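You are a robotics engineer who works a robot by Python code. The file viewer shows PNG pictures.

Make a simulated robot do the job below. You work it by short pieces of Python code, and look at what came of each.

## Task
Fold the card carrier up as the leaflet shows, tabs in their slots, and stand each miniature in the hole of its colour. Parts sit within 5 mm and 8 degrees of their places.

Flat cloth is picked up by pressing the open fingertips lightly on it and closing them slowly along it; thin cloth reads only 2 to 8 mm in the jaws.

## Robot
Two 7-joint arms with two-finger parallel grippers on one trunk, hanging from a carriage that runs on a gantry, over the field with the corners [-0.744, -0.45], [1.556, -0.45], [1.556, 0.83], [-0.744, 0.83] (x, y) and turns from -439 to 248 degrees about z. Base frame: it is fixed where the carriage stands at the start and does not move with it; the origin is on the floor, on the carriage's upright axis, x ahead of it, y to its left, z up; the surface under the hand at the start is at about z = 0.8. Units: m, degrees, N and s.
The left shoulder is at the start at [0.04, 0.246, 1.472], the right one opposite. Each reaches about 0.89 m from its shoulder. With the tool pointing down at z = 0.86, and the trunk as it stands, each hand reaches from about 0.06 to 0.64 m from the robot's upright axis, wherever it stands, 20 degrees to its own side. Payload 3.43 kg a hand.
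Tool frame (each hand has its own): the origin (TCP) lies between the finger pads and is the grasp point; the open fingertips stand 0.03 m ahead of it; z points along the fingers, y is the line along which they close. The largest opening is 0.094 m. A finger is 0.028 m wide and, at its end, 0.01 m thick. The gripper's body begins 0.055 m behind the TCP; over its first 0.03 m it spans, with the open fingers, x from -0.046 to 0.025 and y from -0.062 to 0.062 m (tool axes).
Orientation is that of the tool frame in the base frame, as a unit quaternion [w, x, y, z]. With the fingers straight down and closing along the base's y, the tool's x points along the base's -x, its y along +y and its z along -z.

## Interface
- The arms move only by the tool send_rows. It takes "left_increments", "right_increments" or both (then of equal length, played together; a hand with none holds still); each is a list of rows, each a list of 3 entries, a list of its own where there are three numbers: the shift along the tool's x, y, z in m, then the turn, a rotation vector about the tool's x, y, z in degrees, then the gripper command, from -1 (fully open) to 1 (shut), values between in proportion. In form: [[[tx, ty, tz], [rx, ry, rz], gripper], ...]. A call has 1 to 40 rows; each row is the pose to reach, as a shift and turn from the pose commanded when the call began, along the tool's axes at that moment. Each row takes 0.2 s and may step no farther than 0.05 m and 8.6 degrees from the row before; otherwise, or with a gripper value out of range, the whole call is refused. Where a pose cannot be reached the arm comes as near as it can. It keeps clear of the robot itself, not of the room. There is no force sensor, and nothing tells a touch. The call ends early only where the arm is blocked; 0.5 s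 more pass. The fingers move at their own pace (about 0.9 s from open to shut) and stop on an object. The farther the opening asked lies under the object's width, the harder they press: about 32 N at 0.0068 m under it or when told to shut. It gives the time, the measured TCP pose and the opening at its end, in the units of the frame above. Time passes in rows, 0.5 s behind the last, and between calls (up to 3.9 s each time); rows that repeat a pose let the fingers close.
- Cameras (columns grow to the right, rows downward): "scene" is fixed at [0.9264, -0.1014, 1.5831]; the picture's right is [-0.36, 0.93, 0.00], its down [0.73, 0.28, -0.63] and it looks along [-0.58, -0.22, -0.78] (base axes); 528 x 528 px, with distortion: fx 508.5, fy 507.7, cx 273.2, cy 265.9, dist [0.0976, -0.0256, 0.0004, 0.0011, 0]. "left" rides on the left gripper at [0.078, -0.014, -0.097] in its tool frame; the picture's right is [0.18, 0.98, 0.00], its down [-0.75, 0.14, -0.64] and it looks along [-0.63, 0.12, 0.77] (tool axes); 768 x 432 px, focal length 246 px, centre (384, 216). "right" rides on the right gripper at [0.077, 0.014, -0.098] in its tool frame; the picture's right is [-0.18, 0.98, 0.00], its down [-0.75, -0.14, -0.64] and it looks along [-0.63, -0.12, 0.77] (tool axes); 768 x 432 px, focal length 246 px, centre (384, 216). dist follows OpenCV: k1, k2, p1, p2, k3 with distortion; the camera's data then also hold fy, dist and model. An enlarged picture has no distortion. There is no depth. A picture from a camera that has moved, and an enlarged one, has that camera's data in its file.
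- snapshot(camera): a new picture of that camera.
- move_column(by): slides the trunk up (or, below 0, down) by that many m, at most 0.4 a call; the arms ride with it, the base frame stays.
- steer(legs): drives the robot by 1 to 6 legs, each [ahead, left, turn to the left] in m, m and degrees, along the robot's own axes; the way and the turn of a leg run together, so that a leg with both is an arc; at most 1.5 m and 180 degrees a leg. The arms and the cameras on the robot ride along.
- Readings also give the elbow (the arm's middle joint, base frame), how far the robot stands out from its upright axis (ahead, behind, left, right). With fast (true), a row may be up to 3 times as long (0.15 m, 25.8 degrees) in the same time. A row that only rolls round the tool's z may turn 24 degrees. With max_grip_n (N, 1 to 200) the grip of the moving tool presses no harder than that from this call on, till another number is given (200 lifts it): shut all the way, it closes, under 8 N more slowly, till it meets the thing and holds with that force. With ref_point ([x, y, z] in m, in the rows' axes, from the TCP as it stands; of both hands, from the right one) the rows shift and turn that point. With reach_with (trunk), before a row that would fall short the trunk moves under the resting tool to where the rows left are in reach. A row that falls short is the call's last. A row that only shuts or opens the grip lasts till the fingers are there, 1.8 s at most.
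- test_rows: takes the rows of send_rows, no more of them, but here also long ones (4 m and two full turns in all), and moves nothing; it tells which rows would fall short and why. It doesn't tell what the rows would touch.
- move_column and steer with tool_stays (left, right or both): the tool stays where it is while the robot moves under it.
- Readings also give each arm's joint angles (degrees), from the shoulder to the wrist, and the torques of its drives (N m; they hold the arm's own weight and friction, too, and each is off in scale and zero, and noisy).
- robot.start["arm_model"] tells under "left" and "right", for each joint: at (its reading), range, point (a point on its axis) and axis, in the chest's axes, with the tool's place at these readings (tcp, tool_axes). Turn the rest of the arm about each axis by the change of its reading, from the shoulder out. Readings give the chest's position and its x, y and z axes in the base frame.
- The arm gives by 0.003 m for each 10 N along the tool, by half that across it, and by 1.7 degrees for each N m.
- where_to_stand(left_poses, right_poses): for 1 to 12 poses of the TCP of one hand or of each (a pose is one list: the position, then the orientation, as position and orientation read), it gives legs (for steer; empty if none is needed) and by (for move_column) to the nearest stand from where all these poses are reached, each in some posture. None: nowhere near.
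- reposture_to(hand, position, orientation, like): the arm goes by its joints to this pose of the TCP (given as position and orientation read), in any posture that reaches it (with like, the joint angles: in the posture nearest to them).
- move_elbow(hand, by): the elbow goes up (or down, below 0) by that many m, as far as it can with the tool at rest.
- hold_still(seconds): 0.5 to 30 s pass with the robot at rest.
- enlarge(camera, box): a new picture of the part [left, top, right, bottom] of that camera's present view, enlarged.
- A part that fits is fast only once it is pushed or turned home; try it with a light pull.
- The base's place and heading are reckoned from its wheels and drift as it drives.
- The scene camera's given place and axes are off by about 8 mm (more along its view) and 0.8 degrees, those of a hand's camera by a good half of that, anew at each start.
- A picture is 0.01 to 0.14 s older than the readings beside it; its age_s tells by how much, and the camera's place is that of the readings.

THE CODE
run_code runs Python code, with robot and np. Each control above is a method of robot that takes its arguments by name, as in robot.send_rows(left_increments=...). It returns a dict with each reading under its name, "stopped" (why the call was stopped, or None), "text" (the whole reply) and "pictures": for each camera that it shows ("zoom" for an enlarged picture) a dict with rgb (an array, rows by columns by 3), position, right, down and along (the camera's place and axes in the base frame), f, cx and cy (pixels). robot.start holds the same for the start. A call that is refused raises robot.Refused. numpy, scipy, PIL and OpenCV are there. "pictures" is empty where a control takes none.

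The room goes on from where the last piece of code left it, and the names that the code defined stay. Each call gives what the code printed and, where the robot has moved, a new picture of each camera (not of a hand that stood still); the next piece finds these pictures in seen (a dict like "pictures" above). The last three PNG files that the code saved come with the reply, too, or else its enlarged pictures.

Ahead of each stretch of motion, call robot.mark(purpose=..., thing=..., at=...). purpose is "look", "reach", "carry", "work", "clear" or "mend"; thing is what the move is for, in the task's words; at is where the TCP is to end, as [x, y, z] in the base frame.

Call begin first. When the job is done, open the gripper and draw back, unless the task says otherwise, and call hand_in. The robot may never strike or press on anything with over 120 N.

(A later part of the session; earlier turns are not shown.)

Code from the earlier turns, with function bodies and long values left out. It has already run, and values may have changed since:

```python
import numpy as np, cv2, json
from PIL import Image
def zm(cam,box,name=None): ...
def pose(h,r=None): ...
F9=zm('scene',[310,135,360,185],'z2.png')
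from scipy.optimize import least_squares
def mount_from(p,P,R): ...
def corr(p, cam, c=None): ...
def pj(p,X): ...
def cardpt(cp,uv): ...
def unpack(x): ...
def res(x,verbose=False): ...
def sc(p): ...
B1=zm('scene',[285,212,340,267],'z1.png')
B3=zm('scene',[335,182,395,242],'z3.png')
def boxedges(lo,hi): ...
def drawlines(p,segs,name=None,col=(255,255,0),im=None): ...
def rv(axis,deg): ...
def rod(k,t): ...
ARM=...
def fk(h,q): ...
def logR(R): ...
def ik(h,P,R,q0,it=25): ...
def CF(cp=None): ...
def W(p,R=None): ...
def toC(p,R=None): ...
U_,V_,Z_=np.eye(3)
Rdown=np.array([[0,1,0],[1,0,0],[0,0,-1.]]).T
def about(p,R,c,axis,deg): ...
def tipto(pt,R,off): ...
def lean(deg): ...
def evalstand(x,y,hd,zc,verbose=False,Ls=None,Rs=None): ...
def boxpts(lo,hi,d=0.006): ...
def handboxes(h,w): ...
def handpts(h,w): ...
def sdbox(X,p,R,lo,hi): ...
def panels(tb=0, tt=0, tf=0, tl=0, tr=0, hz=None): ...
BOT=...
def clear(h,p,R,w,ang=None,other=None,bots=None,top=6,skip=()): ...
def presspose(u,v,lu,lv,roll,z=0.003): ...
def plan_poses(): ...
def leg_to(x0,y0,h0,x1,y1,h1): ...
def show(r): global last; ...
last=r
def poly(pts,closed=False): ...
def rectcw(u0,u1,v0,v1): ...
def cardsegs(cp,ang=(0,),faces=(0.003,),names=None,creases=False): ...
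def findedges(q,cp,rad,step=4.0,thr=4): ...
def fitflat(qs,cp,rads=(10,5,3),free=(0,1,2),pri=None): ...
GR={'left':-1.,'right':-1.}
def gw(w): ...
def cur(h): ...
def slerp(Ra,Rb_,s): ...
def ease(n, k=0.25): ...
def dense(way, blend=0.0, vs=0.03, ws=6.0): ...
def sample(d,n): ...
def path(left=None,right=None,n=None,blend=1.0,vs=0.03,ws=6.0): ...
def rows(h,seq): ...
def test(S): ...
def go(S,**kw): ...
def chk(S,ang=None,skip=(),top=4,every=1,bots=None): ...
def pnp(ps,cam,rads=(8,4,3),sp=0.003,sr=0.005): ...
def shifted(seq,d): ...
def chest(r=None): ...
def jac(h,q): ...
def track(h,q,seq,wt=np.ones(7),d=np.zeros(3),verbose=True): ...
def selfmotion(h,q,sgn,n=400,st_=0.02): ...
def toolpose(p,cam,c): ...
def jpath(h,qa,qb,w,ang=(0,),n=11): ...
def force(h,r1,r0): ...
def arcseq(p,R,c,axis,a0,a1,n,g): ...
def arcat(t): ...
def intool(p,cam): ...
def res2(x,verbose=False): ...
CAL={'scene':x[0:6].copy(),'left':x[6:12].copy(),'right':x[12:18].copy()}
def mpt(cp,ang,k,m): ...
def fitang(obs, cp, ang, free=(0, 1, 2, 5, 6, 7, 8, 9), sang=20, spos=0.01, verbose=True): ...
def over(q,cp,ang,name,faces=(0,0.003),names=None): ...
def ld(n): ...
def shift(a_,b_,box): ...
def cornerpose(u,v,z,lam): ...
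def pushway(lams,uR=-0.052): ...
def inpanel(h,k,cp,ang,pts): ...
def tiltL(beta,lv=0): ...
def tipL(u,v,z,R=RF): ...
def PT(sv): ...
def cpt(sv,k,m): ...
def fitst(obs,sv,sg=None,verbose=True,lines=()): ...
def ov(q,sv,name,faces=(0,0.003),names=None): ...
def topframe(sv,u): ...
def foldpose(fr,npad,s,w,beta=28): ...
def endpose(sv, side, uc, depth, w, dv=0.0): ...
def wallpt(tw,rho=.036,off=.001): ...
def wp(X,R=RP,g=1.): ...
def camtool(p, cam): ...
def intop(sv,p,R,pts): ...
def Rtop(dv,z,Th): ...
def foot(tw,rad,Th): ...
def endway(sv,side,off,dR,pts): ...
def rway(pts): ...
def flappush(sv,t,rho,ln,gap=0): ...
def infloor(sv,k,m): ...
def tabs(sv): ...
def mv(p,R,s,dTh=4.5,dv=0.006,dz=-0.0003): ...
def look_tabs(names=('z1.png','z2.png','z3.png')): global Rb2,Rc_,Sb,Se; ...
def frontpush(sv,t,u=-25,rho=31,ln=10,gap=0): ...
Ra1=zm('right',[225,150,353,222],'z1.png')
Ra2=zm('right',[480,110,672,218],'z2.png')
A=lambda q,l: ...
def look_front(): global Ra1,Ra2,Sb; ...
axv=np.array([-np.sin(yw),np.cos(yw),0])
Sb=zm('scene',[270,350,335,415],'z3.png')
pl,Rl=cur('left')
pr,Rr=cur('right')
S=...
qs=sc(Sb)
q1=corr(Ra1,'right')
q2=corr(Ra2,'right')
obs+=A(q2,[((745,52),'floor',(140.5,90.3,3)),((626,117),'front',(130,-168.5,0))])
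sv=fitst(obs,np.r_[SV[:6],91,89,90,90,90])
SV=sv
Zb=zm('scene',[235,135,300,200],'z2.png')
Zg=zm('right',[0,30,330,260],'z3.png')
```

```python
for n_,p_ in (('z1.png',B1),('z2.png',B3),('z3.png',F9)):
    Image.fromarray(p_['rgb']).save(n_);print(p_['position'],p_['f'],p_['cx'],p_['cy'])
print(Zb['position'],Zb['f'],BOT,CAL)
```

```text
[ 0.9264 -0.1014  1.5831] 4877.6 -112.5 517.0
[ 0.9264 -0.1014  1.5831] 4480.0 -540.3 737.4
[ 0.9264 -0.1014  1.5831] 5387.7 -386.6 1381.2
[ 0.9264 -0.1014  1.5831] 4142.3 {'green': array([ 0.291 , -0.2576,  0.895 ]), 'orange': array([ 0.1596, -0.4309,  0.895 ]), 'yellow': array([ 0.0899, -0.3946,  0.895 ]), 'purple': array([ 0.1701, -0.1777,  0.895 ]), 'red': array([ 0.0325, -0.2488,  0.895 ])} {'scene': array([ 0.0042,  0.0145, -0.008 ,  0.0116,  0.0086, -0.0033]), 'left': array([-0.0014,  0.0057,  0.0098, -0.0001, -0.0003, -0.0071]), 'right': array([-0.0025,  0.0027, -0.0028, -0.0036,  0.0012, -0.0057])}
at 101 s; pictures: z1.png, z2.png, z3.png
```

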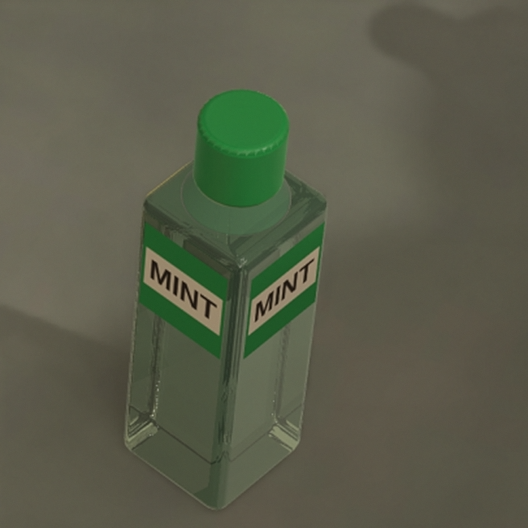

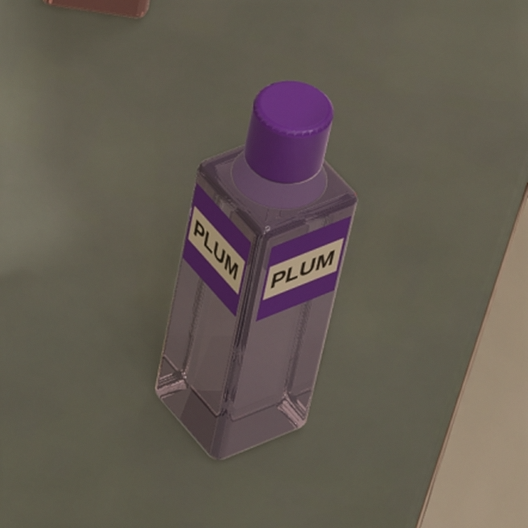

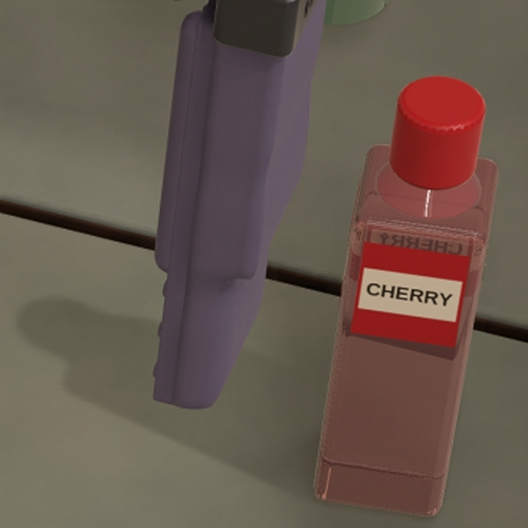

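```python
TZ=CF()[0][2];print(TZ)
def bpt(b,sh,face,what):
    # b=(u,v,yaw) card frame mm/deg ; sh=(a,bw,z0,z1,H); face index k: normal at yaw+90k ; seen from outside: L/R, T/B
    a,bw,z0,z1,H=sh
    if what=='cap': return np.array([b[0],b[1],H])/1000
    t=np.radians(b[2]+90*face);n=np.array([np.cos(t),np.sin(t),0]);e=np.array([-np.sin(t),np.cos(t),0])
    s=1 if what[1]=='R' else -1
    if what[0]=='G': return (np.array([b[0],b[1],0.6])+n*(a-1.0)+e*s*(a-1.0))/1000
    return (np.array([b[0],b[1],z1 if what[0]=='T' else z0])+n*a+e*s*bw)/1000
def faceobs(q,name,face,c): return [(q,np.array(px,float),name,face,w) for px,w in zip(c,('TL','TR','BR','BL')) if px is not None]
qB1,qB3,qF9,qZb,qZg=sc(B1),sc(B3),sc(F9),sc(Zb),corr(Zg,'right')
BO=[]
BO+=faceobs(qB1,'green',0,[(143,223),(225,268),(220,359),(139,303)])+faceobs(qB1,'green',1,[(248,270),(324,223),(315,300),(244,359)])
BO+=faceobs(qB3,'purple',0,[(196,184),(252,237),(237,317),(182,260)])+faceobs(qB3,'purple',1,[(271,245),(351,217),(333,290),(256,321)])
BO+=faceobs(qF9,'red',0,[(364,243),(470,258),(455,347),(351,334)])
BO+=faceobs(qZb,'orange',0,[(65,286),(116,326),(118,405),(68,360)])+faceobs(qZb,'orange',1,[(131,329),(201,298),(201,366),(134,402)])
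BO+=faceobs(qZb,'yellow',0,[(286,167),(343,201),(341,274),(287,236)])+faceobs(qZb,'yellow',1,[(360,203),(418,173),(416,242),(358,274)])
for q,px,n in((qB1,(243,121),'green'),(qB3,(293,106),'purple'),(qF9,(441,102),'red'),(qZb,(132,208),'orange'),(qZb,(355,83),'yellow')): BO.append((q,np.array(px,float),n,0,'cap'))
for q,px,n,f,w in((qB1,(218,510),'green',0,'GR'),(qB1,(126,445),'green',0,'GL'),(qB1,(298,447),'green',1,'GR'),(qB3,(218,459),'purple',0,'GR'),(qB3,(157,394),'purple',0,'GL'),(qB3,(305,424),'purple',1,'GR'),(qF9,(316,498),'red',0,'GL'),(qF9,(438,515),'red',0,'GR'),(qZb,(348,407),'yellow',0,'GR')): BO.append((q,np.array(px,float),n,f,w))
names=['green','purple','red','orange','yellow']
def fitb(BO,x0,names,fixsh=None):
    def f(x):
        r=[];sh=x[:5] if fixsh is None else fixsh
        for q,px,n,fc,w in BO:
            i=names.index(n);X=W(bpt(x[5+3*i:8+3*i],sh,fc,w));r+=list((pj(q,X)[0]-px)*((X-q['position'])@q['along'])/q['f']*1000)
        return np.r_[r,(x-x0)*1e-4]
    s=least_squares(f,x0,loss='soft_l1',f_scale=.5);print('res',np.linalg.norm(s.fun[:2*len(BO)].reshape(-1,2),axis=1).round(1));return s.x
x0=np.r_[13,11,45,65,95,np.concatenate([np.r_[toC(BOT[n])[:2]*1000,-60 if n!='red' else -30] for n in names])]
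xb=fitb(BO,x0,names);print(xb[:5].round(2));print(xb[5:].reshape(-1,3).round(1))
BO2=BO+faceobs(qZg,'green',1,[(159,288),None,(88,114),(247,205)])
xb2=fitb(BO2,xb,names);print(xb2[:5].round(2));print(xb2[5:].reshape(-1,3).round(1))
```

```text
0.8004676379545408
res [0.7 2.  0.1 0.2 1.6 0.6 0.5 0.4 0.4 1.1 0.2 0.3 0.2 0.7 0.  0.1 0.4 0.5 0.2 0.1 0.2 0.9 1.2 0.7 0.7 0.6 0.6 0.2 0.7 0.7 0.2 0.1 0.3 1.  0.5 0.3 0.2
 0.2 0.3 0.4 0.1 0.4 0.4 0.8 0.5 0.7 0.4 0.3 0.3 0.3]
[13.98 10.83 47.41 71.63 97.76]
[[-135.8  179.2  -62.8]
 [-177.9  316.7  -79.7]
 [-330.1  349.3  -29.9]
 [-346.5  128.4  -69.8]
 [-377.3  199.7  -65.7]]
res [0.6 2.3 0.5 0.2 2.  0.1 1.  0.8 0.3 1.1 0.2 0.3 0.2 0.7 0.  0.2 0.3 0.4 0.3 0.  0.2 1.  1.1 0.7 0.7 0.6 0.6 0.2 0.6 0.7 0.2 0.1 0.4 0.9 0.4 0.4 0.1
 0.1 0.3 0.5 0.1 0.7 0.3 0.6 0.4 0.8 0.5 0.3 0.2 0.3 2.7 1.6 2.1]
[13.98 10.86 47.12 71.35 97.65]
[[-135.5  179.2  -63.6]
 [-178.1  316.8  -79.8]
 [-330.3  349.4  -29.9]
 [-346.8  128.5  -69.8]
 [-377.5  199.8  -65.7]]
at 101 s; pictures: none, as the robot has not moved
```

```python
BP={n:xb[5+3*i:8+3*i].copy() for i,n in enumerate(names)};SH=xb[:5].copy()
HU={'purple':-100,'green':-50,'yellow':0,'orange':50,'red':100}
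def Ryaw(psi): return rv(Z_,psi-90)@Rdown
def near(y,t): return y+90*np.round((t-y)/90)
def holepos(sv,n): return cpt(sv,'top',(HU[n],-85,0))
print(np.degrees(ARM['right']['rng']).round())
q=np.radians(last['right_joint angles']);p0,R0=cur('right')
for n,ps in (('green',110),('purple',110),('yellow',110),('orange',110),('red',140),('red',70)):
    b=BP[n];psi=near(b[2],ps);pg=np.array([b[0]/1000,b[1]/1000,.081]);ph=holepos(SV,n);ph[2]=.084
    way=[(p0,R0,0),(p0+Z_*.07,R0,0),(pg+Z_*.06,Ryaw(psi),0),(pg,Ryaw(psi),0)]
    s1=sample(dense(way),30);o=track('right',q,s1);qg=o[-1][0]
    way=[(pg,Ryaw(psi),0),(pg+Z_*.06,Ryaw(psi),0),(ph+Z_*.06,Ryaw(92),0),(ph,Ryaw(92),0)]
    s2=sample(dense(way),30);o2=track('right',qg,s2);qh=o2[-1][0]
    print(n,round(psi),'grasp',np.degrees(qg).round(),round(max(e for _,e in o),4),'place',np.degrees(qh).round(),round(max(e for _,e in o2),4))
    t=robot.test_rows(right_increments=rows('right',[s1[i] for i in (5,10,15,20,29)]+[s2[i] for i in (6,12,18,24,29)]));print('   ',t['text'][:400])
```

```text
[[ -66.  170.]
 [ -23.  147.]
 [-147.  147.]
 [   2.  144.]
 [ -84.   84.]
 [-115.  115.]
 [-172.  172.]]
green 117 grasp [-58.  28. -30. 109.  18. -46.  13.] 0.0 place [-44.   9. -24. 108.  22. -62.  16.] 0.0
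    every row is in reach
purple 100 grasp [-60.  36. -50.  98.  33. -31.  39.] 0.0048 place [-43.  28. -26. 110.  -2. -61.  51.] 0.0
    every row is in reach
yellow 114 grasp [-58.  65. -43.  96.  14. -18.  57.] 0.0141 place [-26.  27. -50. 106.  11. -69.  56.] 0.0
    every row is in reach
orange 110 grasp [-56.  65. -32. 101.   1. -25.  63.] 0.0295 place [-18.  23. -59. 102.  14. -73.  60.] 0.0002
    right hand would fall short: row 9, 10 (row 9: the arm would meet the other arm; short by 0.036 m and 2.0 degrees; the last pose is in reach with the trunk moved by -0.15 m; with reach_with the robot looks for a place from which the rows are in reach)
red 150 grasp [-59.  50. -57.  86.  32. -16.  11.] 0.004 place [-28.  -2. -47.  92.  53. -63.   5.] 0.0
    right hand would fall short: row 9, 10 (row 9: the arm would meet the other arm; short by 0.069 m and 8.0 degrees; the last pose is in reach with the trunk moved by -0.25 m; with reach_with the robot looks for a place from which the rows are in reach)
red 60 grasp [-59.  50. -57.  86.  32. -16. 101.] 0.0133 place [-21.   8. -56.  94.  44. -70.  26.] 0.0
    right hand would fall short: row 9, 10 (row 9: the arm would meet the other arm; short by 0.077 m and 5.0 degrees; the last pose is in reach with the trunk moved by -0.25 m; with reach_with the robot looks for a place from which the rows are in reach)
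at 101 s; pictures: scene
```

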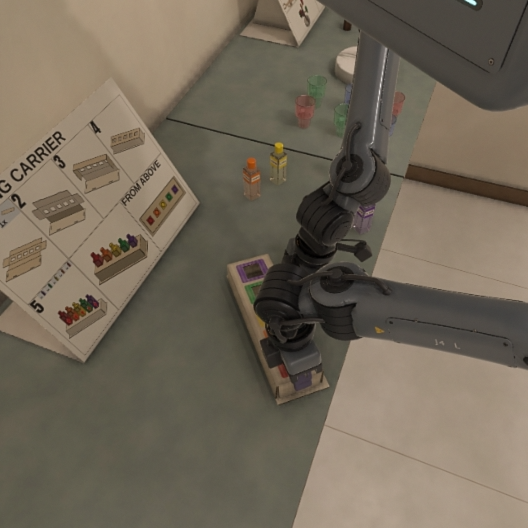

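```python
pl,Rl=cur('left');pr,Rr=cur('right');pa,Ra=toC(*pose('left',last))
pn=pl+np.array([0,-.0003,.0046]);Rn=slerp(Rl,Ra,.8)
gO=gw(.025)
S={'left':[((pl+pn)/2,slerp(Rl,Rn,.5),1.),(pn,Rn,1.),(pn,Rn,gO)],'right':[(pr+axv*d+Z_*z,Rr,1.) for d,z in ((.002,0),(.006,.002),(.009,.005))]}
robot.mark(purpose='clear',thing='card carrier',at=list(W(pn)))
r=go(S)
look_front()
```

```text
t 102.9 stopped None
left card [121.6  62.   61.1] dev mm [2.3 0.3 1. ] deg [ 0.   0.1 -0. ] w 0.0249 q [-9.8, 10.0, -61.6, 86.3, 11.8, -80.4, 38.4] tq [0.92, -2.76, -0.2, 7.85, -0.16, -0.12, 0.11]
right card [-27.9 126.9  48.7] dev mm [ 1.  -0.2 -1.4] deg [0.1 0.1 0.2] w 0.0001 q [-47.5, 8.4, -34.9, 97.3, 35.2, -39.0, 15.9] tq [-7.18, -1.23, -4.09, 5.23, -0.15, 0.02, 0.02]
chest [0.4516, -0.1055, 1.5219] [0.4522, -0.1071, -36.4]
at 103 s; pictures: scene, right, left, z3.png, z1.png, z2.png
```

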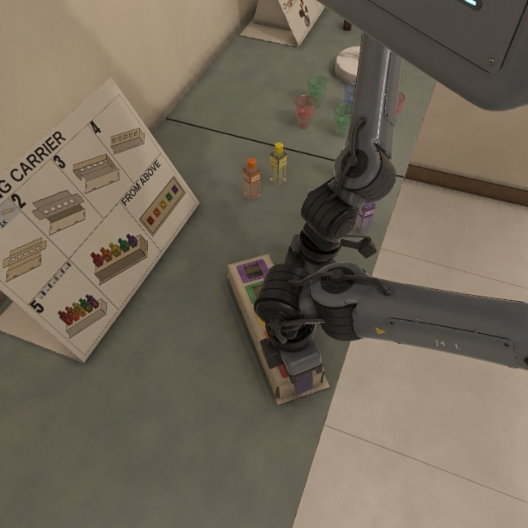

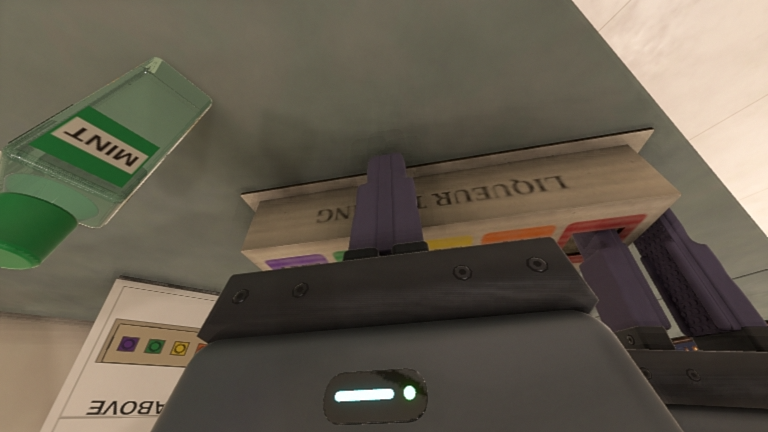

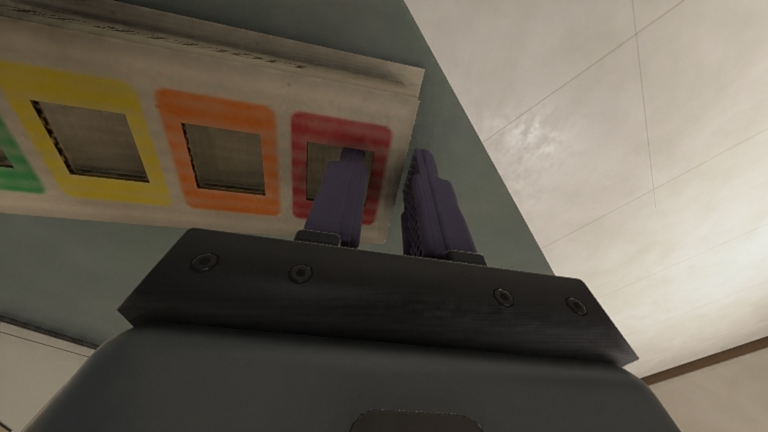

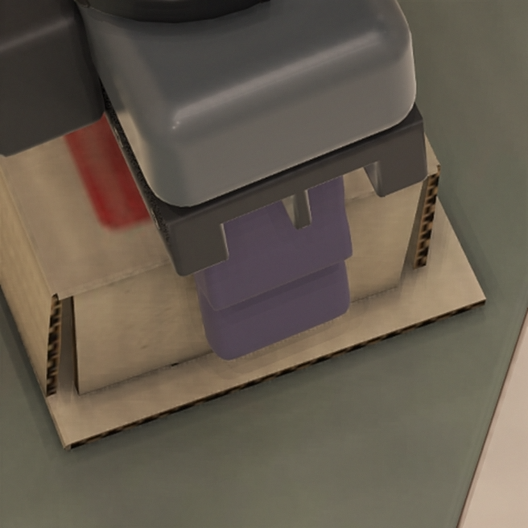

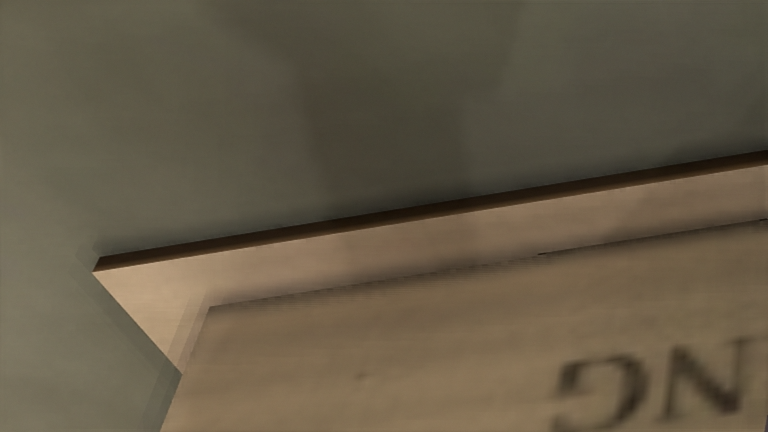

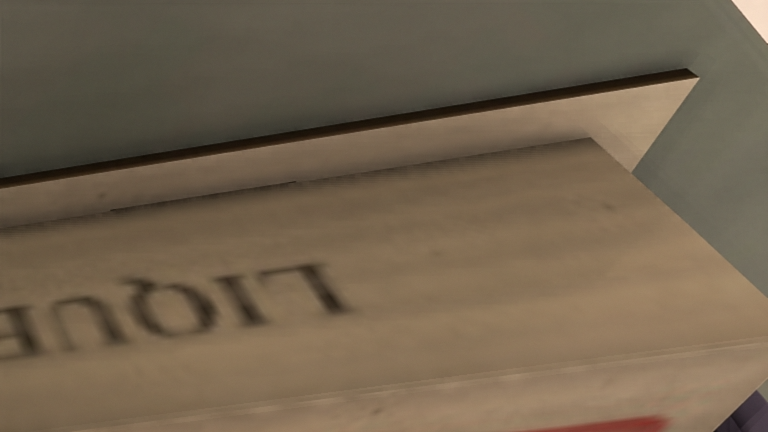

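```python
Zg2=zm('right',[0,45,400,270],'z1.png')
def botsegs(b,sh,hw=13.2,hb=75):
    S_=[];t=np.radians(b[2]);Rz=rv(Z_,b[2]);c=np.array([b[0],b[1],b[3] if len(b)>3 else 0.])
    P=lambda x,y,z:W((c+Rz@np.array([x,y,z]))/1000)
    for z in (0,hb):
        k=[P(hw,hw,z),P(-hw,hw,z),P(-hw,-hw,z),P(hw,-hw,z)];S_+=[(k[i],k[(i+1)%4]) for i in range(4)]
    for x,y in((1,1),(1,-1),(-1,1),(-1,-1)): S_.append((P(x*hw,y*hw,0),P(x*hw,y*hw,hb)))
    k=[P(8.6*np.cos(a_),8.6*np.sin(a_),sh[4]) for a_ in np.linspace(0,2*np.pi,25)];S_+=list(zip(k[:-1],k[1:]))
    L=[]
    for f in range(4):
        k=[W(bpt(b,sh,f,w)+Z_*c[2]/1000) for w in('TL','TR','BR','BL')];L+=[(k[i],k[(i+1)%4]) for i in range(4)]
    return S_,L
def ovb(q,b,sh,name,**kw):
    S_,L=botsegs(b,sh,**kw);im=drawlines(q,S_,None,(0,255,255),q['rgb'].copy());im=drawlines(q,L,None,(255,255,0),im);Image.fromarray(im).save(name)
ovb(corr(Zg2,'right'),BP['green'],SH,'o1.png');ovb(qB1,BP['green'],SH,'o2.png')
```

```text
at 103 s; pictures: z1.png, o1.png, o2.png
```

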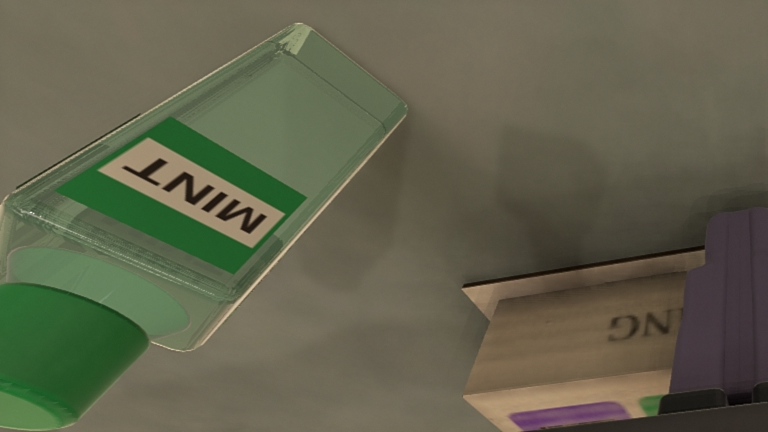

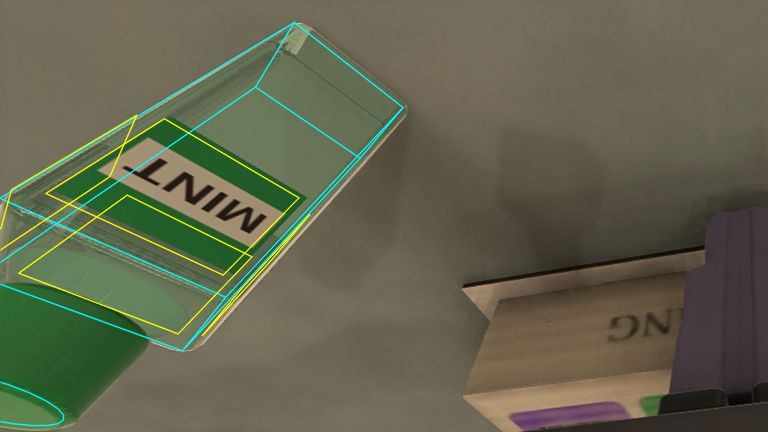

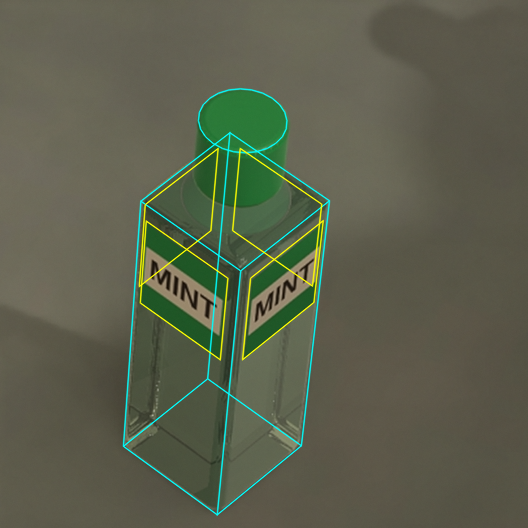

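```python
qZg2=corr(Zg2,'right')
ob=faceobs(qZg2,'green',1,[(233,273),(54,192),(171,117),(307,198)])+[(qZg2,np.array([406.,106]),'green',1,'GL'),(qZg2,np.array([301.,22]),'green',1,'GR')]
x=fitb(ob,np.r_[SH,BP['green']],['green'],fixsh=SH);print(x[5:].round(1))
x=fitb(ob+[o for o in BO if o[2]=='green'],np.r_[SH,BP['green']],['green']);print(x.round(1))
def setbots(BP,placed={}):
    global BOT
    BOT={n:np.r_[W([b[0]/1000,b[1]/1000,0])[:2],.895] for n,b in BP.items()}
setbots(BP)
b=np.array([-135.3,178.8,-64.]);BP['green']=b
gA=gw(.056);ZG=.081
pg=np.array([b[0]/1000,b[1]/1000,ZG]);Rg=Ryaw(near(b[2],110))
pl,Rl=cur('left');pr,Rr=cur('right')
wayR=[(np.array([-.045,.137,.10]),slerp(Rr,Rg,.3),gw(.02)),(pg-Rg[:,0]*.028+Z_*.045,Rg,gA),(pg+Z_*.012,Rg,gA),(pg,Rg,gA)]
pRest=np.array([.29,.15,.20]);RRest=Ryaw(92)
S=path(right=wayR,n=14,blend=.7)
up=[(pl+Z_*z,Rl,GR['left']) for z in (.003,.010,.020)]
rest=sample(dense([up[-1],(pl+Z_*.06,Rl,GR['left']),(pRest,RRest,gw(.05))],.8),11)
S['left']=up+rest
test(S);chk(S,ang=SV,top=6)
for p,R,g in S['left']: print((p*1000).round(),end=' ')
```

```text
res [0.2 0.3 0.3 0.5 0.3 0.3]
[-133.9  179.2  -62.8]
res [0.9 0.2 0.6 1.  1.1 1.  0.6 2.6 0.5 0.2 2.2 0.3 1.  0.7 0.1 1.  0.2 0.6]
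[  14.    10.9   47.7   71.5   98.3 -135.   179.1  -63.8]
every row is in reach
right 14 [((9.7, 0), ('tip+', 'front')), ((9.7, 0), ('tip-', 'front')), ((9.8, 10), ('tip-', 'green')), ((10.1, 13), ('fin-', 'green')), ((10.3, 11), ('tip+', 'green')), ((10.6, 13), ('fin+', 'green'))]
left 14 [((-1.5, 1), ('tip-', 'top')), ((3.0, 0), ('tip+', 'endL')), ((4.5, 0), ('tip+', 'top')), ((6.8, 0), ('fin-', 'top')), ((10.4, 0), ('fin+', 'top')), ((11.4, 0), ('fin+', 'endL'))]
[119.  62.  63.] [119.  62.  70.] [119.  62.  80.] [119.  62.  89.] [120.  62. 106.] [131.  68. 124.] [153.  79. 136.] [177.  92. 147.] [201. 104. 158.] [224. 116. 169.] [248. 128. 180.] [269. 139. 190.] [283. 147. 197.] [290. 150. 200.]
at 103 s; pictures: scene
```

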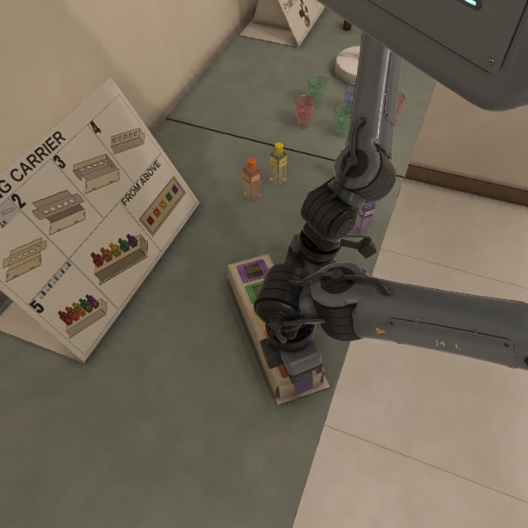

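```python
print(Rl.round(3))
zl=Rl[:,2]
up=[(pl-zl*z,Rl,GR['left']) for z in (.003,.010,.020)]
rest=sample(dense([up[-1],(pl-zl*.06,Rl,GR['left']),(pRest,RRest,gw(.05))],.8),11)
b=np.array([-134.6,179.,-63.3]);BP['green']=b;setbots(BP)
pg=np.array([b[0]/1000,b[1]/1000,ZG]);Rg=Ryaw(near(b[2],110))
wayR=[(np.array([-.045,.137,.10]),slerp(Rr,Rg,.3),gw(.02)),(pg-Rg[:,0]*.028+Z_*.045,Rg,gA),(pg+Z_*.012,Rg,gA),(pg,Rg,gA)]
S=path(right=wayR,n=14,blend=.7);S['left']=up+rest
chk(S,ang=SV,top=4);t=test(S)
```

```text
[[-0.039  0.996  0.079]
 [ 0.993  0.029  0.116]
 [ 0.113  0.083 -0.99 ]]
right 14 [((9.7, 0), ('tip+', 'front')), ((9.7, 0), ('tip-', 'front')), ((10.0, 11), ('tip+', 'green')), ((10.0, 11), ('tip-', 'green'))]
left 14 [((-1.5, 2), ('tip-', 'top')), ((2.8, 0), ('tip+', 'endL')), ((4.2, 2), ('tip+', 'top')), ((6.8, 0), ('fin-', 'top'))]
every row is in reach
at 103 s; pictures: scene
```

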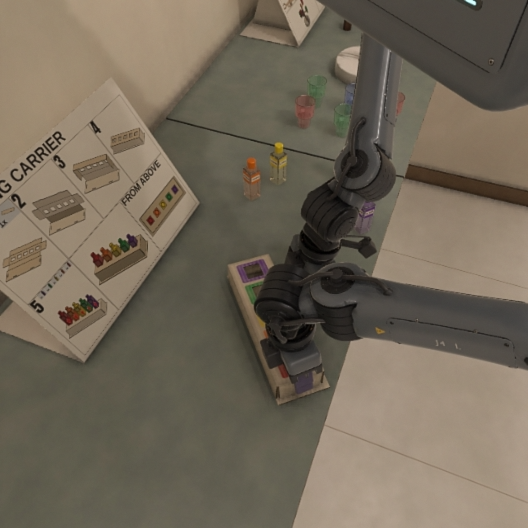

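```python
S['right']=[(p,R,gA) for p,R,g in S['right']]
chk({'right':S['right']},ang=SV,top=4)
robot.mark(purpose='reach',thing='green miniature',at=list(W(pg)))
r=go(S)
Sb=zm('scene',[205,235,355,415],'z1.png')
```

```text
right 14 [((9.7, 0), ('tip+', 'front')), ((9.7, 0), ('tip-', 'front')), ((10.0, 11), ('tip+', 'green')), ((10.0, 11), ('tip-', 'green'))]
t 107.0 stopped None
left card [289.6 149.7 199.5] dev mm [-0.4 -0.3 -0.5] deg [-0.1 -0.2 -0.4] w 0.0508 q [-47.6, 33.5, -29.9, 132.3, 11.3, -76.3, 20.2] tq [-5.02, 4.26, 0.59, 7.85, -0.21, -0.06, 0.05]
right card [-132.2  179.    81.6] dev mm [ 2.4 -0.   0.6] deg [ 0.2 -0.  -0.2] w 0.0557 q [-55.5, 31.2, -34.3, 109.1, 19.0, -47.4, 17.1] tq [-8.66, 3.0, -3.14, 5.15, -0.19, -0.19, -0.02]
chest [0.4517, -0.1055, 1.5214] [0.4522, -0.1071, -36.4]
at 107 s; pictures: scene, right, left, z1.png
```

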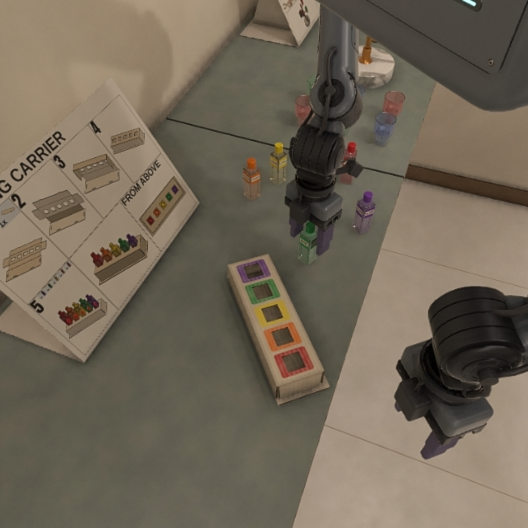

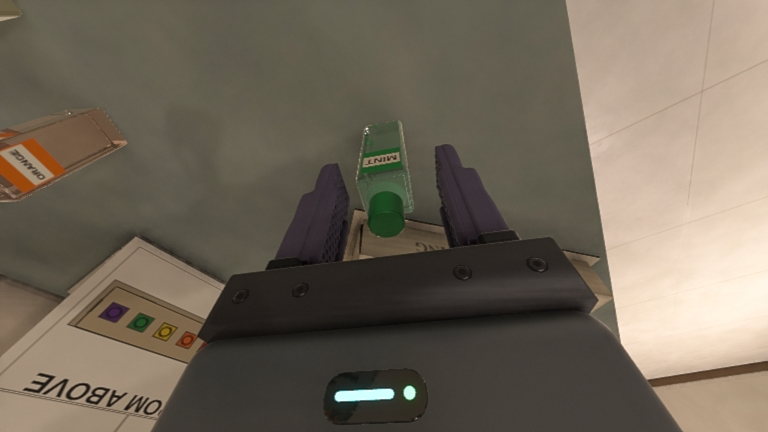

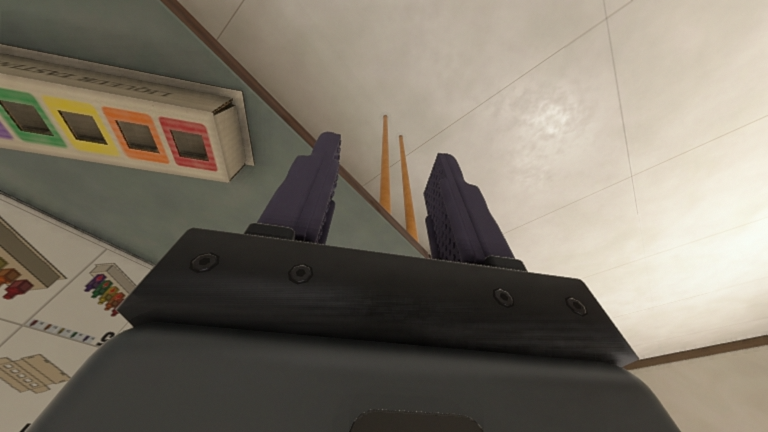

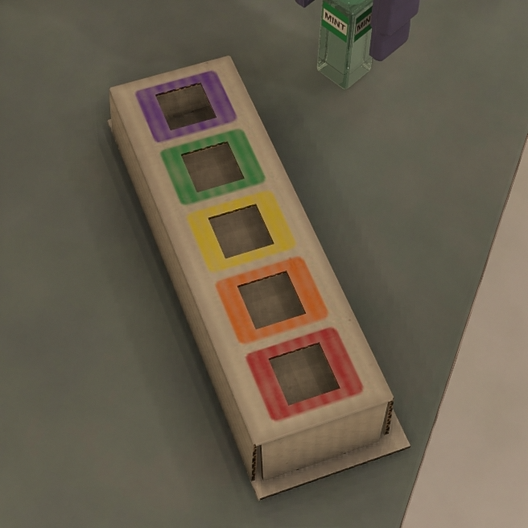

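```python
Zh=zm('right',[275,110,499,236],'z1.png');Zs=zm('scene',[225,250,305,330],'z2.png');Zl=zm('left',[0,60,260,206],'z3.png')
```

```text
at 107 s; pictures: z1.png, z2.png, z3.png
```

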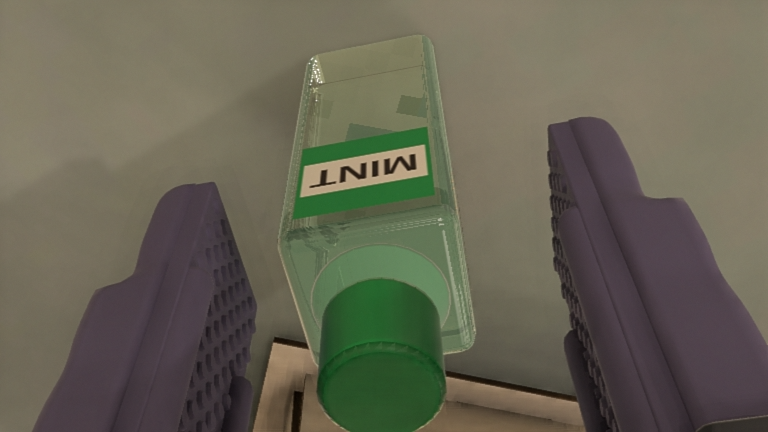

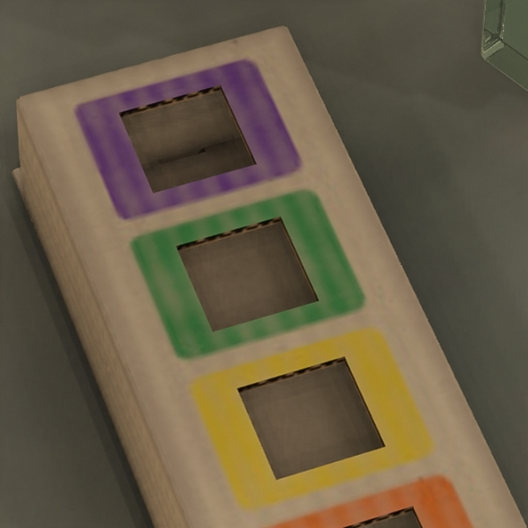

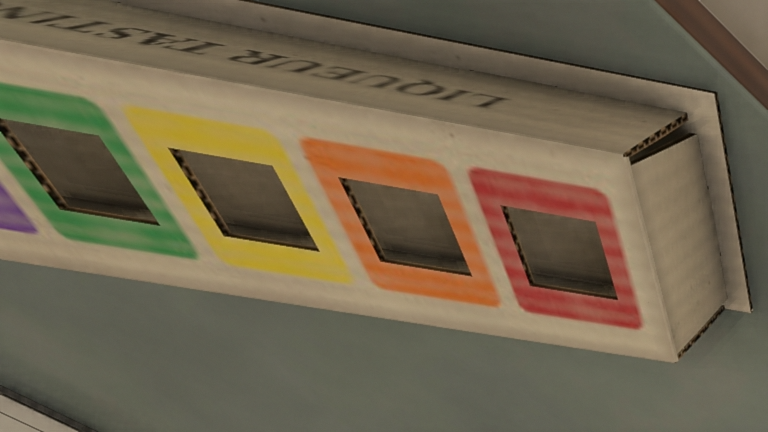

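```python
def holept(c,n,su,sv_,z=48.):
    return (np.array([c[0],c[1],z])+rv(Z_,c[2])@np.array([HU[n]+15*su,15*sv_,0]))/1000
def fith(ob,c0,freez=False):
    def f(x):
        r=[]
        for q,px,n,su,sv_ in ob:
            X=W(holept(x,n,su,sv_,x[3] if freez else 48.));r+=list((pj(q,X)[0]-px)*((X-q['position'])@q['along'])/q['f']*1000)
        return np.r_[r,(x[3]-48)*.01]
    s=least_squares(f,np.r_[c0[:3],48.],loss='soft_l1',f_scale=.5);print('res',np.linalg.norm(s.fun[:-1].reshape(-1,2),axis=1).round(1),'->',s.x.round(2));return s.x
def hob(q,n,c,order=((-1,-1),(-1,1),(1,1),(1,-1))): return [(q,np.array(px,float),n,*o) for px,o in zip(c,order) if px is not None]
qs=sc(Zs);qs2=sc(Sb);ql=corr(Zl,'left')
oS=hob(qs,'purple',[(119,113),(220,86),(257,164),(154,192)])+hob(qs,'green',[(176,247),(281,218),(319,300),(213,331)])+hob(qs,'yellow',[(237,389),(346,357),(386,446),(276,479)])+hob(qs2,'red',[(268,358),(321,343),(342,388),(288,406)])
oL=hob(ql,'yellow',[(225,236),(168,148),(272,165),(320,251)])+hob(ql,'orange',[(381,261),(338,177),(438,194),(472,276)])+hob(ql,'red',[(531,287),(501,205),(596,222),(618,299)])
cS=fith(oS,[0,60,2]);cL=fith(oL,[0,60,2]);fith(oS,[0,60,2],True);fith(oL,[0,60,2],True)
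qh=corr(Zh,'right')
ob=faceobs(qh,'green',2,[(435,194),(293,218),(303,149),(427,127)])+[(qh,np.array([381.,390]),'green',0,'cap'),(qh,np.array([429.,36]),'green',2,'GL'),(qh,np.array([310.,57]),'green',2,'GR')]
x=fitb(ob,np.r_[SH,BP['green']],['green'],fixsh=SH);print(x[5:].round(1))
pa,Ra=toC(*pose('right',last));print('in tool',((np.r_[x[5:7],0]/1000-pa)@Ra*1000).round(1))
w=last['right_width']+.0017
for px,s in(((214,182),-1),((549,125),1)): print(px,pj(qh,W(pa+Ra@np.array([.0135,s*w/2,.0303])))[0].round())
ovb(qh,x[5:],SH,'o1.png',hw=13.5)
```

```text
res [0.2 0.2 0.3 0.2 0.3 0.3 0.1 0.1 0.4 0.4 0.2 0.3 0.8 0.9 0.9 0.6] -> [-1.24 60.24  1.91 48.  ]
res [0.4 0.1 0.3 0.3 0.  0.4 0.2 0.1 0.7 0.3 0.2 0.2] -> [-1.24 60.21  1.92 48.  ]
res [0.2 0.2 0.4 0.1 0.3 0.3 0.1 0.1 0.4 0.3 0.2 0.3 0.9 0.8 0.9 0.6] -> [-0.85 60.12  1.92 48.59]
res [0.4 0.1 0.3 0.3 0.  0.4 0.2 0.2 0.7 0.3 0.2 0.1] -> [-1.46 60.08  1.89 47.75]
res [0.3 0.2 0.4 0.1 0.  0.4 0.1]
[-133.9  179.8  -63.3]
in tool [ 1.3 -1.2 81.6]
(214, 182) [213. 183.]
(549, 125) [543. 128.]
at 107 s; pictures: o1.png
```

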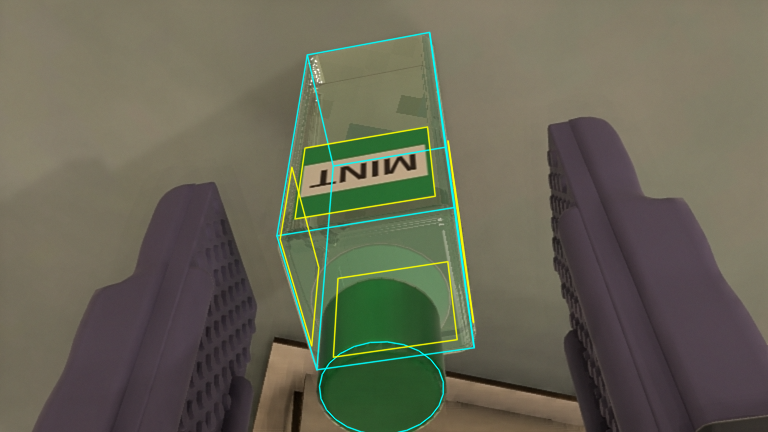

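```python
HC_=np.array([-1.24,60.22,1.92])
def overhole(n,zb,off,psi=90):
    # TCP pose for the bottle's foot centre (off, tool axes, m) at height zb (mm) over the hole
    R=Ryaw(psi+HC_[2]);c=holept(HC_,n,0,0,zb);return c-R@np.array(off),R
pr,Rr=cur('right')
robot.mark(purpose='reach',thing='green miniature',at=list(W(pr)))
p1=pr-Rr[:,1]*.001
r=go({'right':[(p1,Rr,gA),(p1,Rr,1.)]})
OFF=np.array([.0013,0,.0816])
ph,Rh=overhole('green',56,OFF)
way=[(p1+Z_*.035,Rr,1.),(np.array([-.10,.135,.152]),slerp(Rr,Rh,.5),1.),(ph+Z_*.012,Rh,1.),(ph,Rh,1.)]
S=path(right=way,n=11,blend=.7)
for p,R,g in S['right']: print((p*1000).round(),end=' ')
t=test(S)
```

```text
t 108.1 stopped None
left card [289.4 149.7 199.3] dev mm [-0.6 -0.3 -0.7] deg [-0.1 -0.2 -0.4] w 0.0508 q [-47.6, 33.5, -29.8, 132.2, 11.2, -76.3, 20.1] tq [-5.15, 3.5, 0.35, 8.12, -0.19, 0.02, 0.13]
right card [-134.6  179.4   83.2] dev mm [0.9 0.8 2.2] deg [ 0.1  0.1 -0.2] w 0.0273 q [-55.6, 31.3, -34.3, 109.1, 19.0, -47.4, 17.1] tq [-8.53, 3.67, -2.51, 4.68, -0.37, -0.15, 0.0]
chest [0.4515, -0.1056, 1.5214] [0.4522, -0.1071, -36.4]
[-135.  179.   88.] [-135.  178.  102.] [-130.  172.  120.] [-118.  157.  134.] [-105.  141.  146.] [-93. 123. 151.] [-80. 103. 151.] [-67.  83. 150.] [-57.  66. 148.] [-51.  57. 144.] [-51.  57. 138.] every row is in reach
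at 108 s; pictures: scene, right
```

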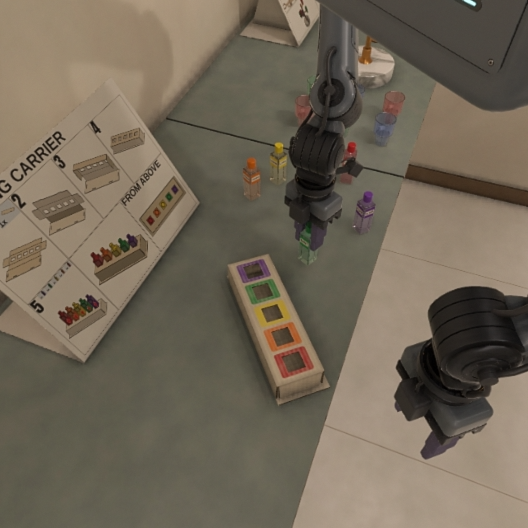

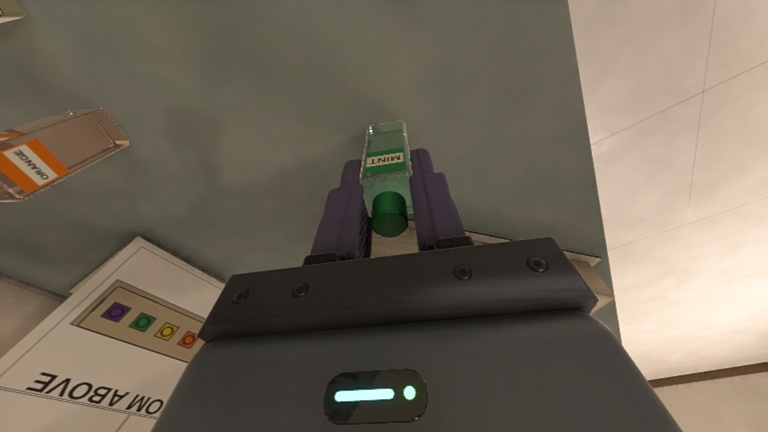

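```python
Zh=zm('right',[275,110,499,236],'z1.png');Zs=zm('scene',[285,215,340,270],'z2.png')
```

```text
at 108 s; pictures: z1.png, z2.png
```

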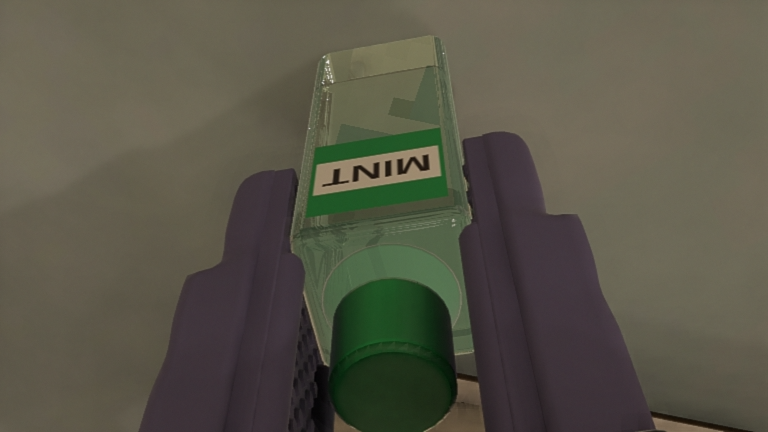

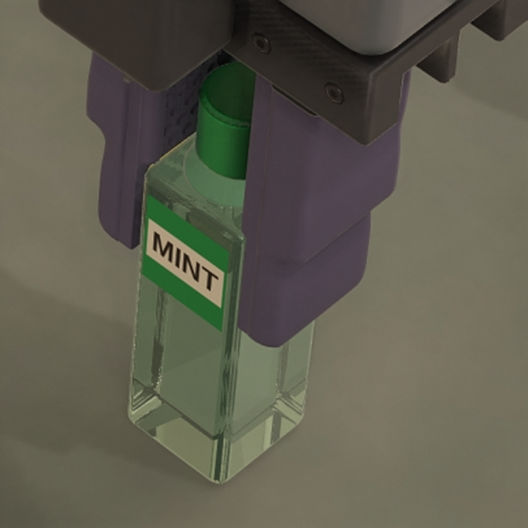

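```python
ph,Rh=overhole('green',54,OFF)
way=[(p1+Z_*.035,Rr,1.),(np.array([-.10,.135,.152]),slerp(Rr,Rh,.5),1.),(ph+Z_*.014,Rh,1.),(ph,Rh,1.)]
S=path(right=way,n=11,blend=.7)
robot.mark(purpose='carry',thing='green miniature',at=list(W(overhole('green',3,OFF)[0])))
r=go(S)
Zh=zm('right',[320,100,448,172],'z1.png');Zs=zm('scene',[240,255,290,305],'z2.png');Zl=zm('left',[0,50,128,150],'z3.png')
```

```text
t 110.6 stopped None
left card [289.7 149.8 199.4] dev mm [-0.3 -0.2 -0.6] deg [-0.1 -0.2 -0.4] w 0.0508 q [-47.6, 33.5, -29.9, 132.2, 11.3, -76.3, 20.2] tq [-5.61, 4.21, 0.49, 7.85, -0.19, 0.05, -0.02]
right card [-49.7  59.3 135.2] dev mm [ 1.5  2.  -0.4] deg [ 0.3 -0.   0.1] w 0.0272 q [-42.6, 22.1, -34.2, 118.5, 26.3, -70.4, 26.5] tq [-4.96, 2.19, -2.0, 7.9, -0.23, -0.04, -0.01]
chest [0.4516, -0.1054, 1.5215] [0.4522, -0.1071, -36.4]
at 111 s; pictures: scene, right, z1.png, z2.png, z3.png
```

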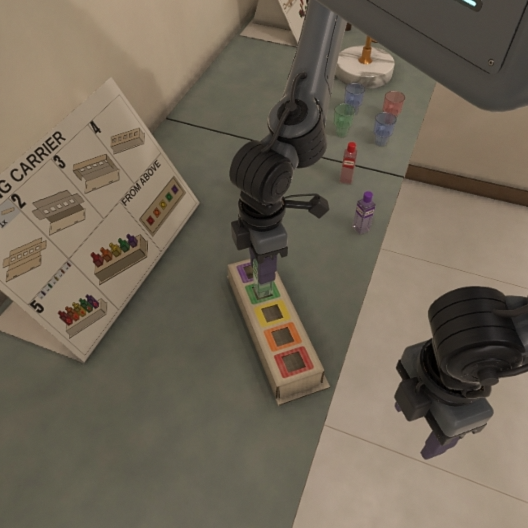

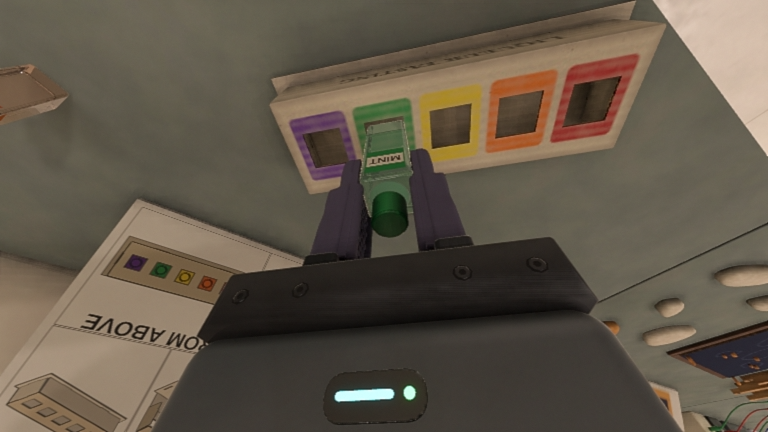

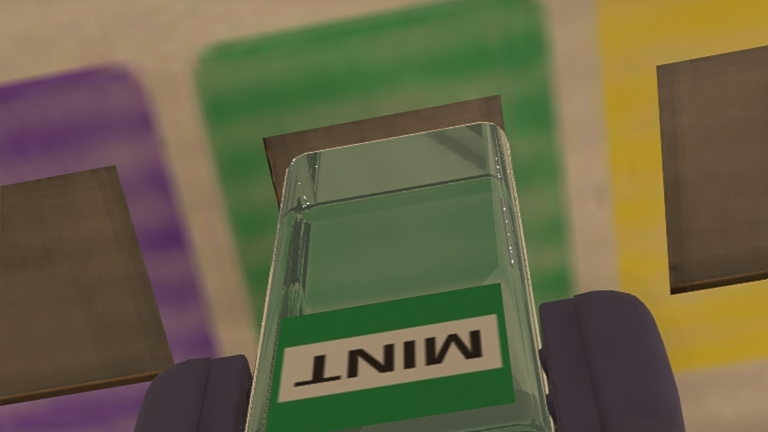

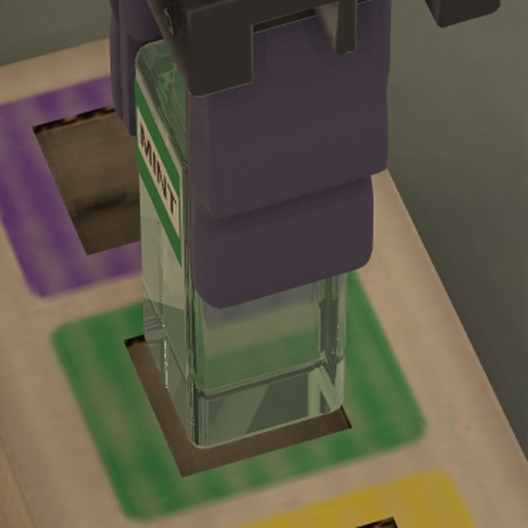

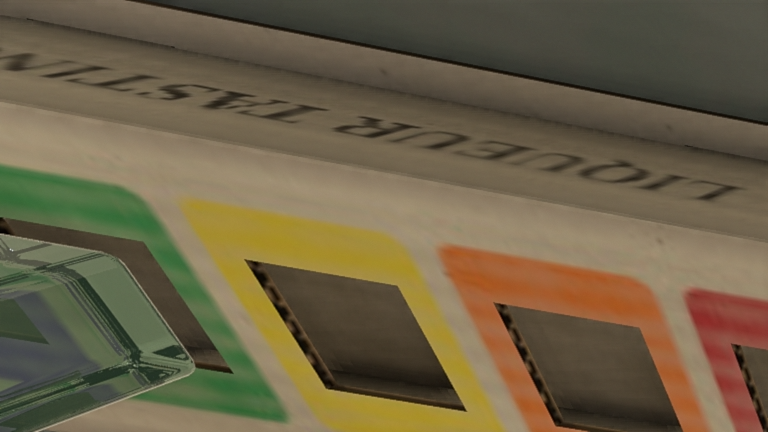

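```python
def raydir(q,px):
    d=np.array([(px[0]-q['cx'])/q['f'],(px[1]-q['cy'])/q['f'],1])@np.array([q['right'],q['down'],q['along']]);return d/np.linalg.norm(d)
def sil(q,px,pos,R,hw,r,hb=77.):
    # signed distance (mm) of a pixel's ray from the rounded body; pos (mm) foot centre, R axes in the card frame
    o=(toC(q['position'])*1000-pos)@R;d=(raydir(q,px)@CF()[1])@R
    t=-(o-np.array([0,0,hb/2]))@d+np.linspace(-70,70,1401);X=o+t[:,None]*d
    D=np.abs(X-np.array([0,0,hb/2]))-np.array([hw-r,hw-r,hb/2-r])
    return (np.linalg.norm(np.maximum(D,0),axis=1)+np.minimum(D.max(1),0)).min()-r
def fitsil(G,p0,yaw0,hw=None,r=None,sz=5.):
    # G: list of (camera, shift mm (calibration: holes seen - holes true), pixels)
    def f(x):
        R=rv(Z_,x[3]);out=[sil(q,px,x[:3]+sh,R,hw or x[4],r or x[5]) for q,sh,P in G for px in P]
        return np.r_[out,(x[2]-p0[2])*.2/sz,(x[3]-yaw0)*.2,(x[4]-14)*.05,(x[5]-2)*.1]
    s=least_squares(f,np.r_[p0,yaw0,14,2.],loss='soft_l1',f_scale=.3,diff_step=1e-3,x_scale=1.);print('res',s.fun[:-4].round(1));return s.x
qh=corr(Zh,'right');qs=sc(Zs);ql=corr(Zl,'left')
cR=fith(hob(qh,'green',[None,(263,138),(501,95),None])+hob(qh,'purple',[None,None,(116,166),(176,370)])+hob(qh,'yellow',[(670,294),(656,66),None,None]),HC_)
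cS=fith(hob(qs,'green',[(124,340),None,(352,427),(183,476)])+hob(qs,'purple',[(32,126),None,None,(88,255)]),HC_)
cL=fith(hob(ql,'green',[None,None,(142,241),(233,374)])+hob(ql,'yellow',[(327,390),(244,259),(398,286),(467,411)]),HC_)
sh=lambda c,n:(holept(c,n,0,0)-holept(HC_,n,0,0))*1000
G=[(qh,sh(cR,'green'),[(330,148),(400,135),(470,123),(282,200),(270,280),(258,360),(515,180),(530,270),(546,380),(295,159),(500,127)]),
   (qs,sh(cS,'green'),[(230,442),(280,430),(325,417),(346,300),(345,370),(140,150),(143,280),(155,360),(180,420)]),
   (ql,sh(cL,'green'),[(50,240),(100,252),(140,285),(180,345),(150,388),(50,418)])]
print([g[1].round(1) for g in G])
pa,Ra=toC(*pose('right',last));pb=(pa+Ra@OFF)*1000;print('predicted',pb.round(1),'hole',(holept(HC_,'green',0,0)*1000).round(1))
x=fitsil(G,pb,HC_[2]);print(x.round(2))
```

```text
res [0.2 0.3 0.5 0.5 0.4 0.5] -> [ 0.8  59.41  1.61 48.  ]
res [0.2 0.3 0.1 0.4 0.2] -> [-1.35 60.27  1.95 48.  ]
res [0.4 0.2 0.4 0.5 0.2 0.2] -> [-1.11 60.21  1.94 48.  ]
[array([ 2. , -0.5,  0. ]), array([-0.1,  0. ,  0. ]), array([ 0.1, -0. ,  0. ])]
predicted [-49.8  60.9  53.6] hole [-51.2  58.5  48. ]
res [-0.2 -0.1 -0.2  0.1  0.1  0.1  0.1  0.  -0.2 -0.2  0.   0.1  0.5  0.5  0.1  0.1 -0.2  0.1  0.   0.1  0.5 -0.2 -0.1 -0.4 -0.  -1.1]
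[-49.82  59.43  51.83   1.65  13.85   3.26]
at 111 s; pictures: none, as the robot has not moved
```

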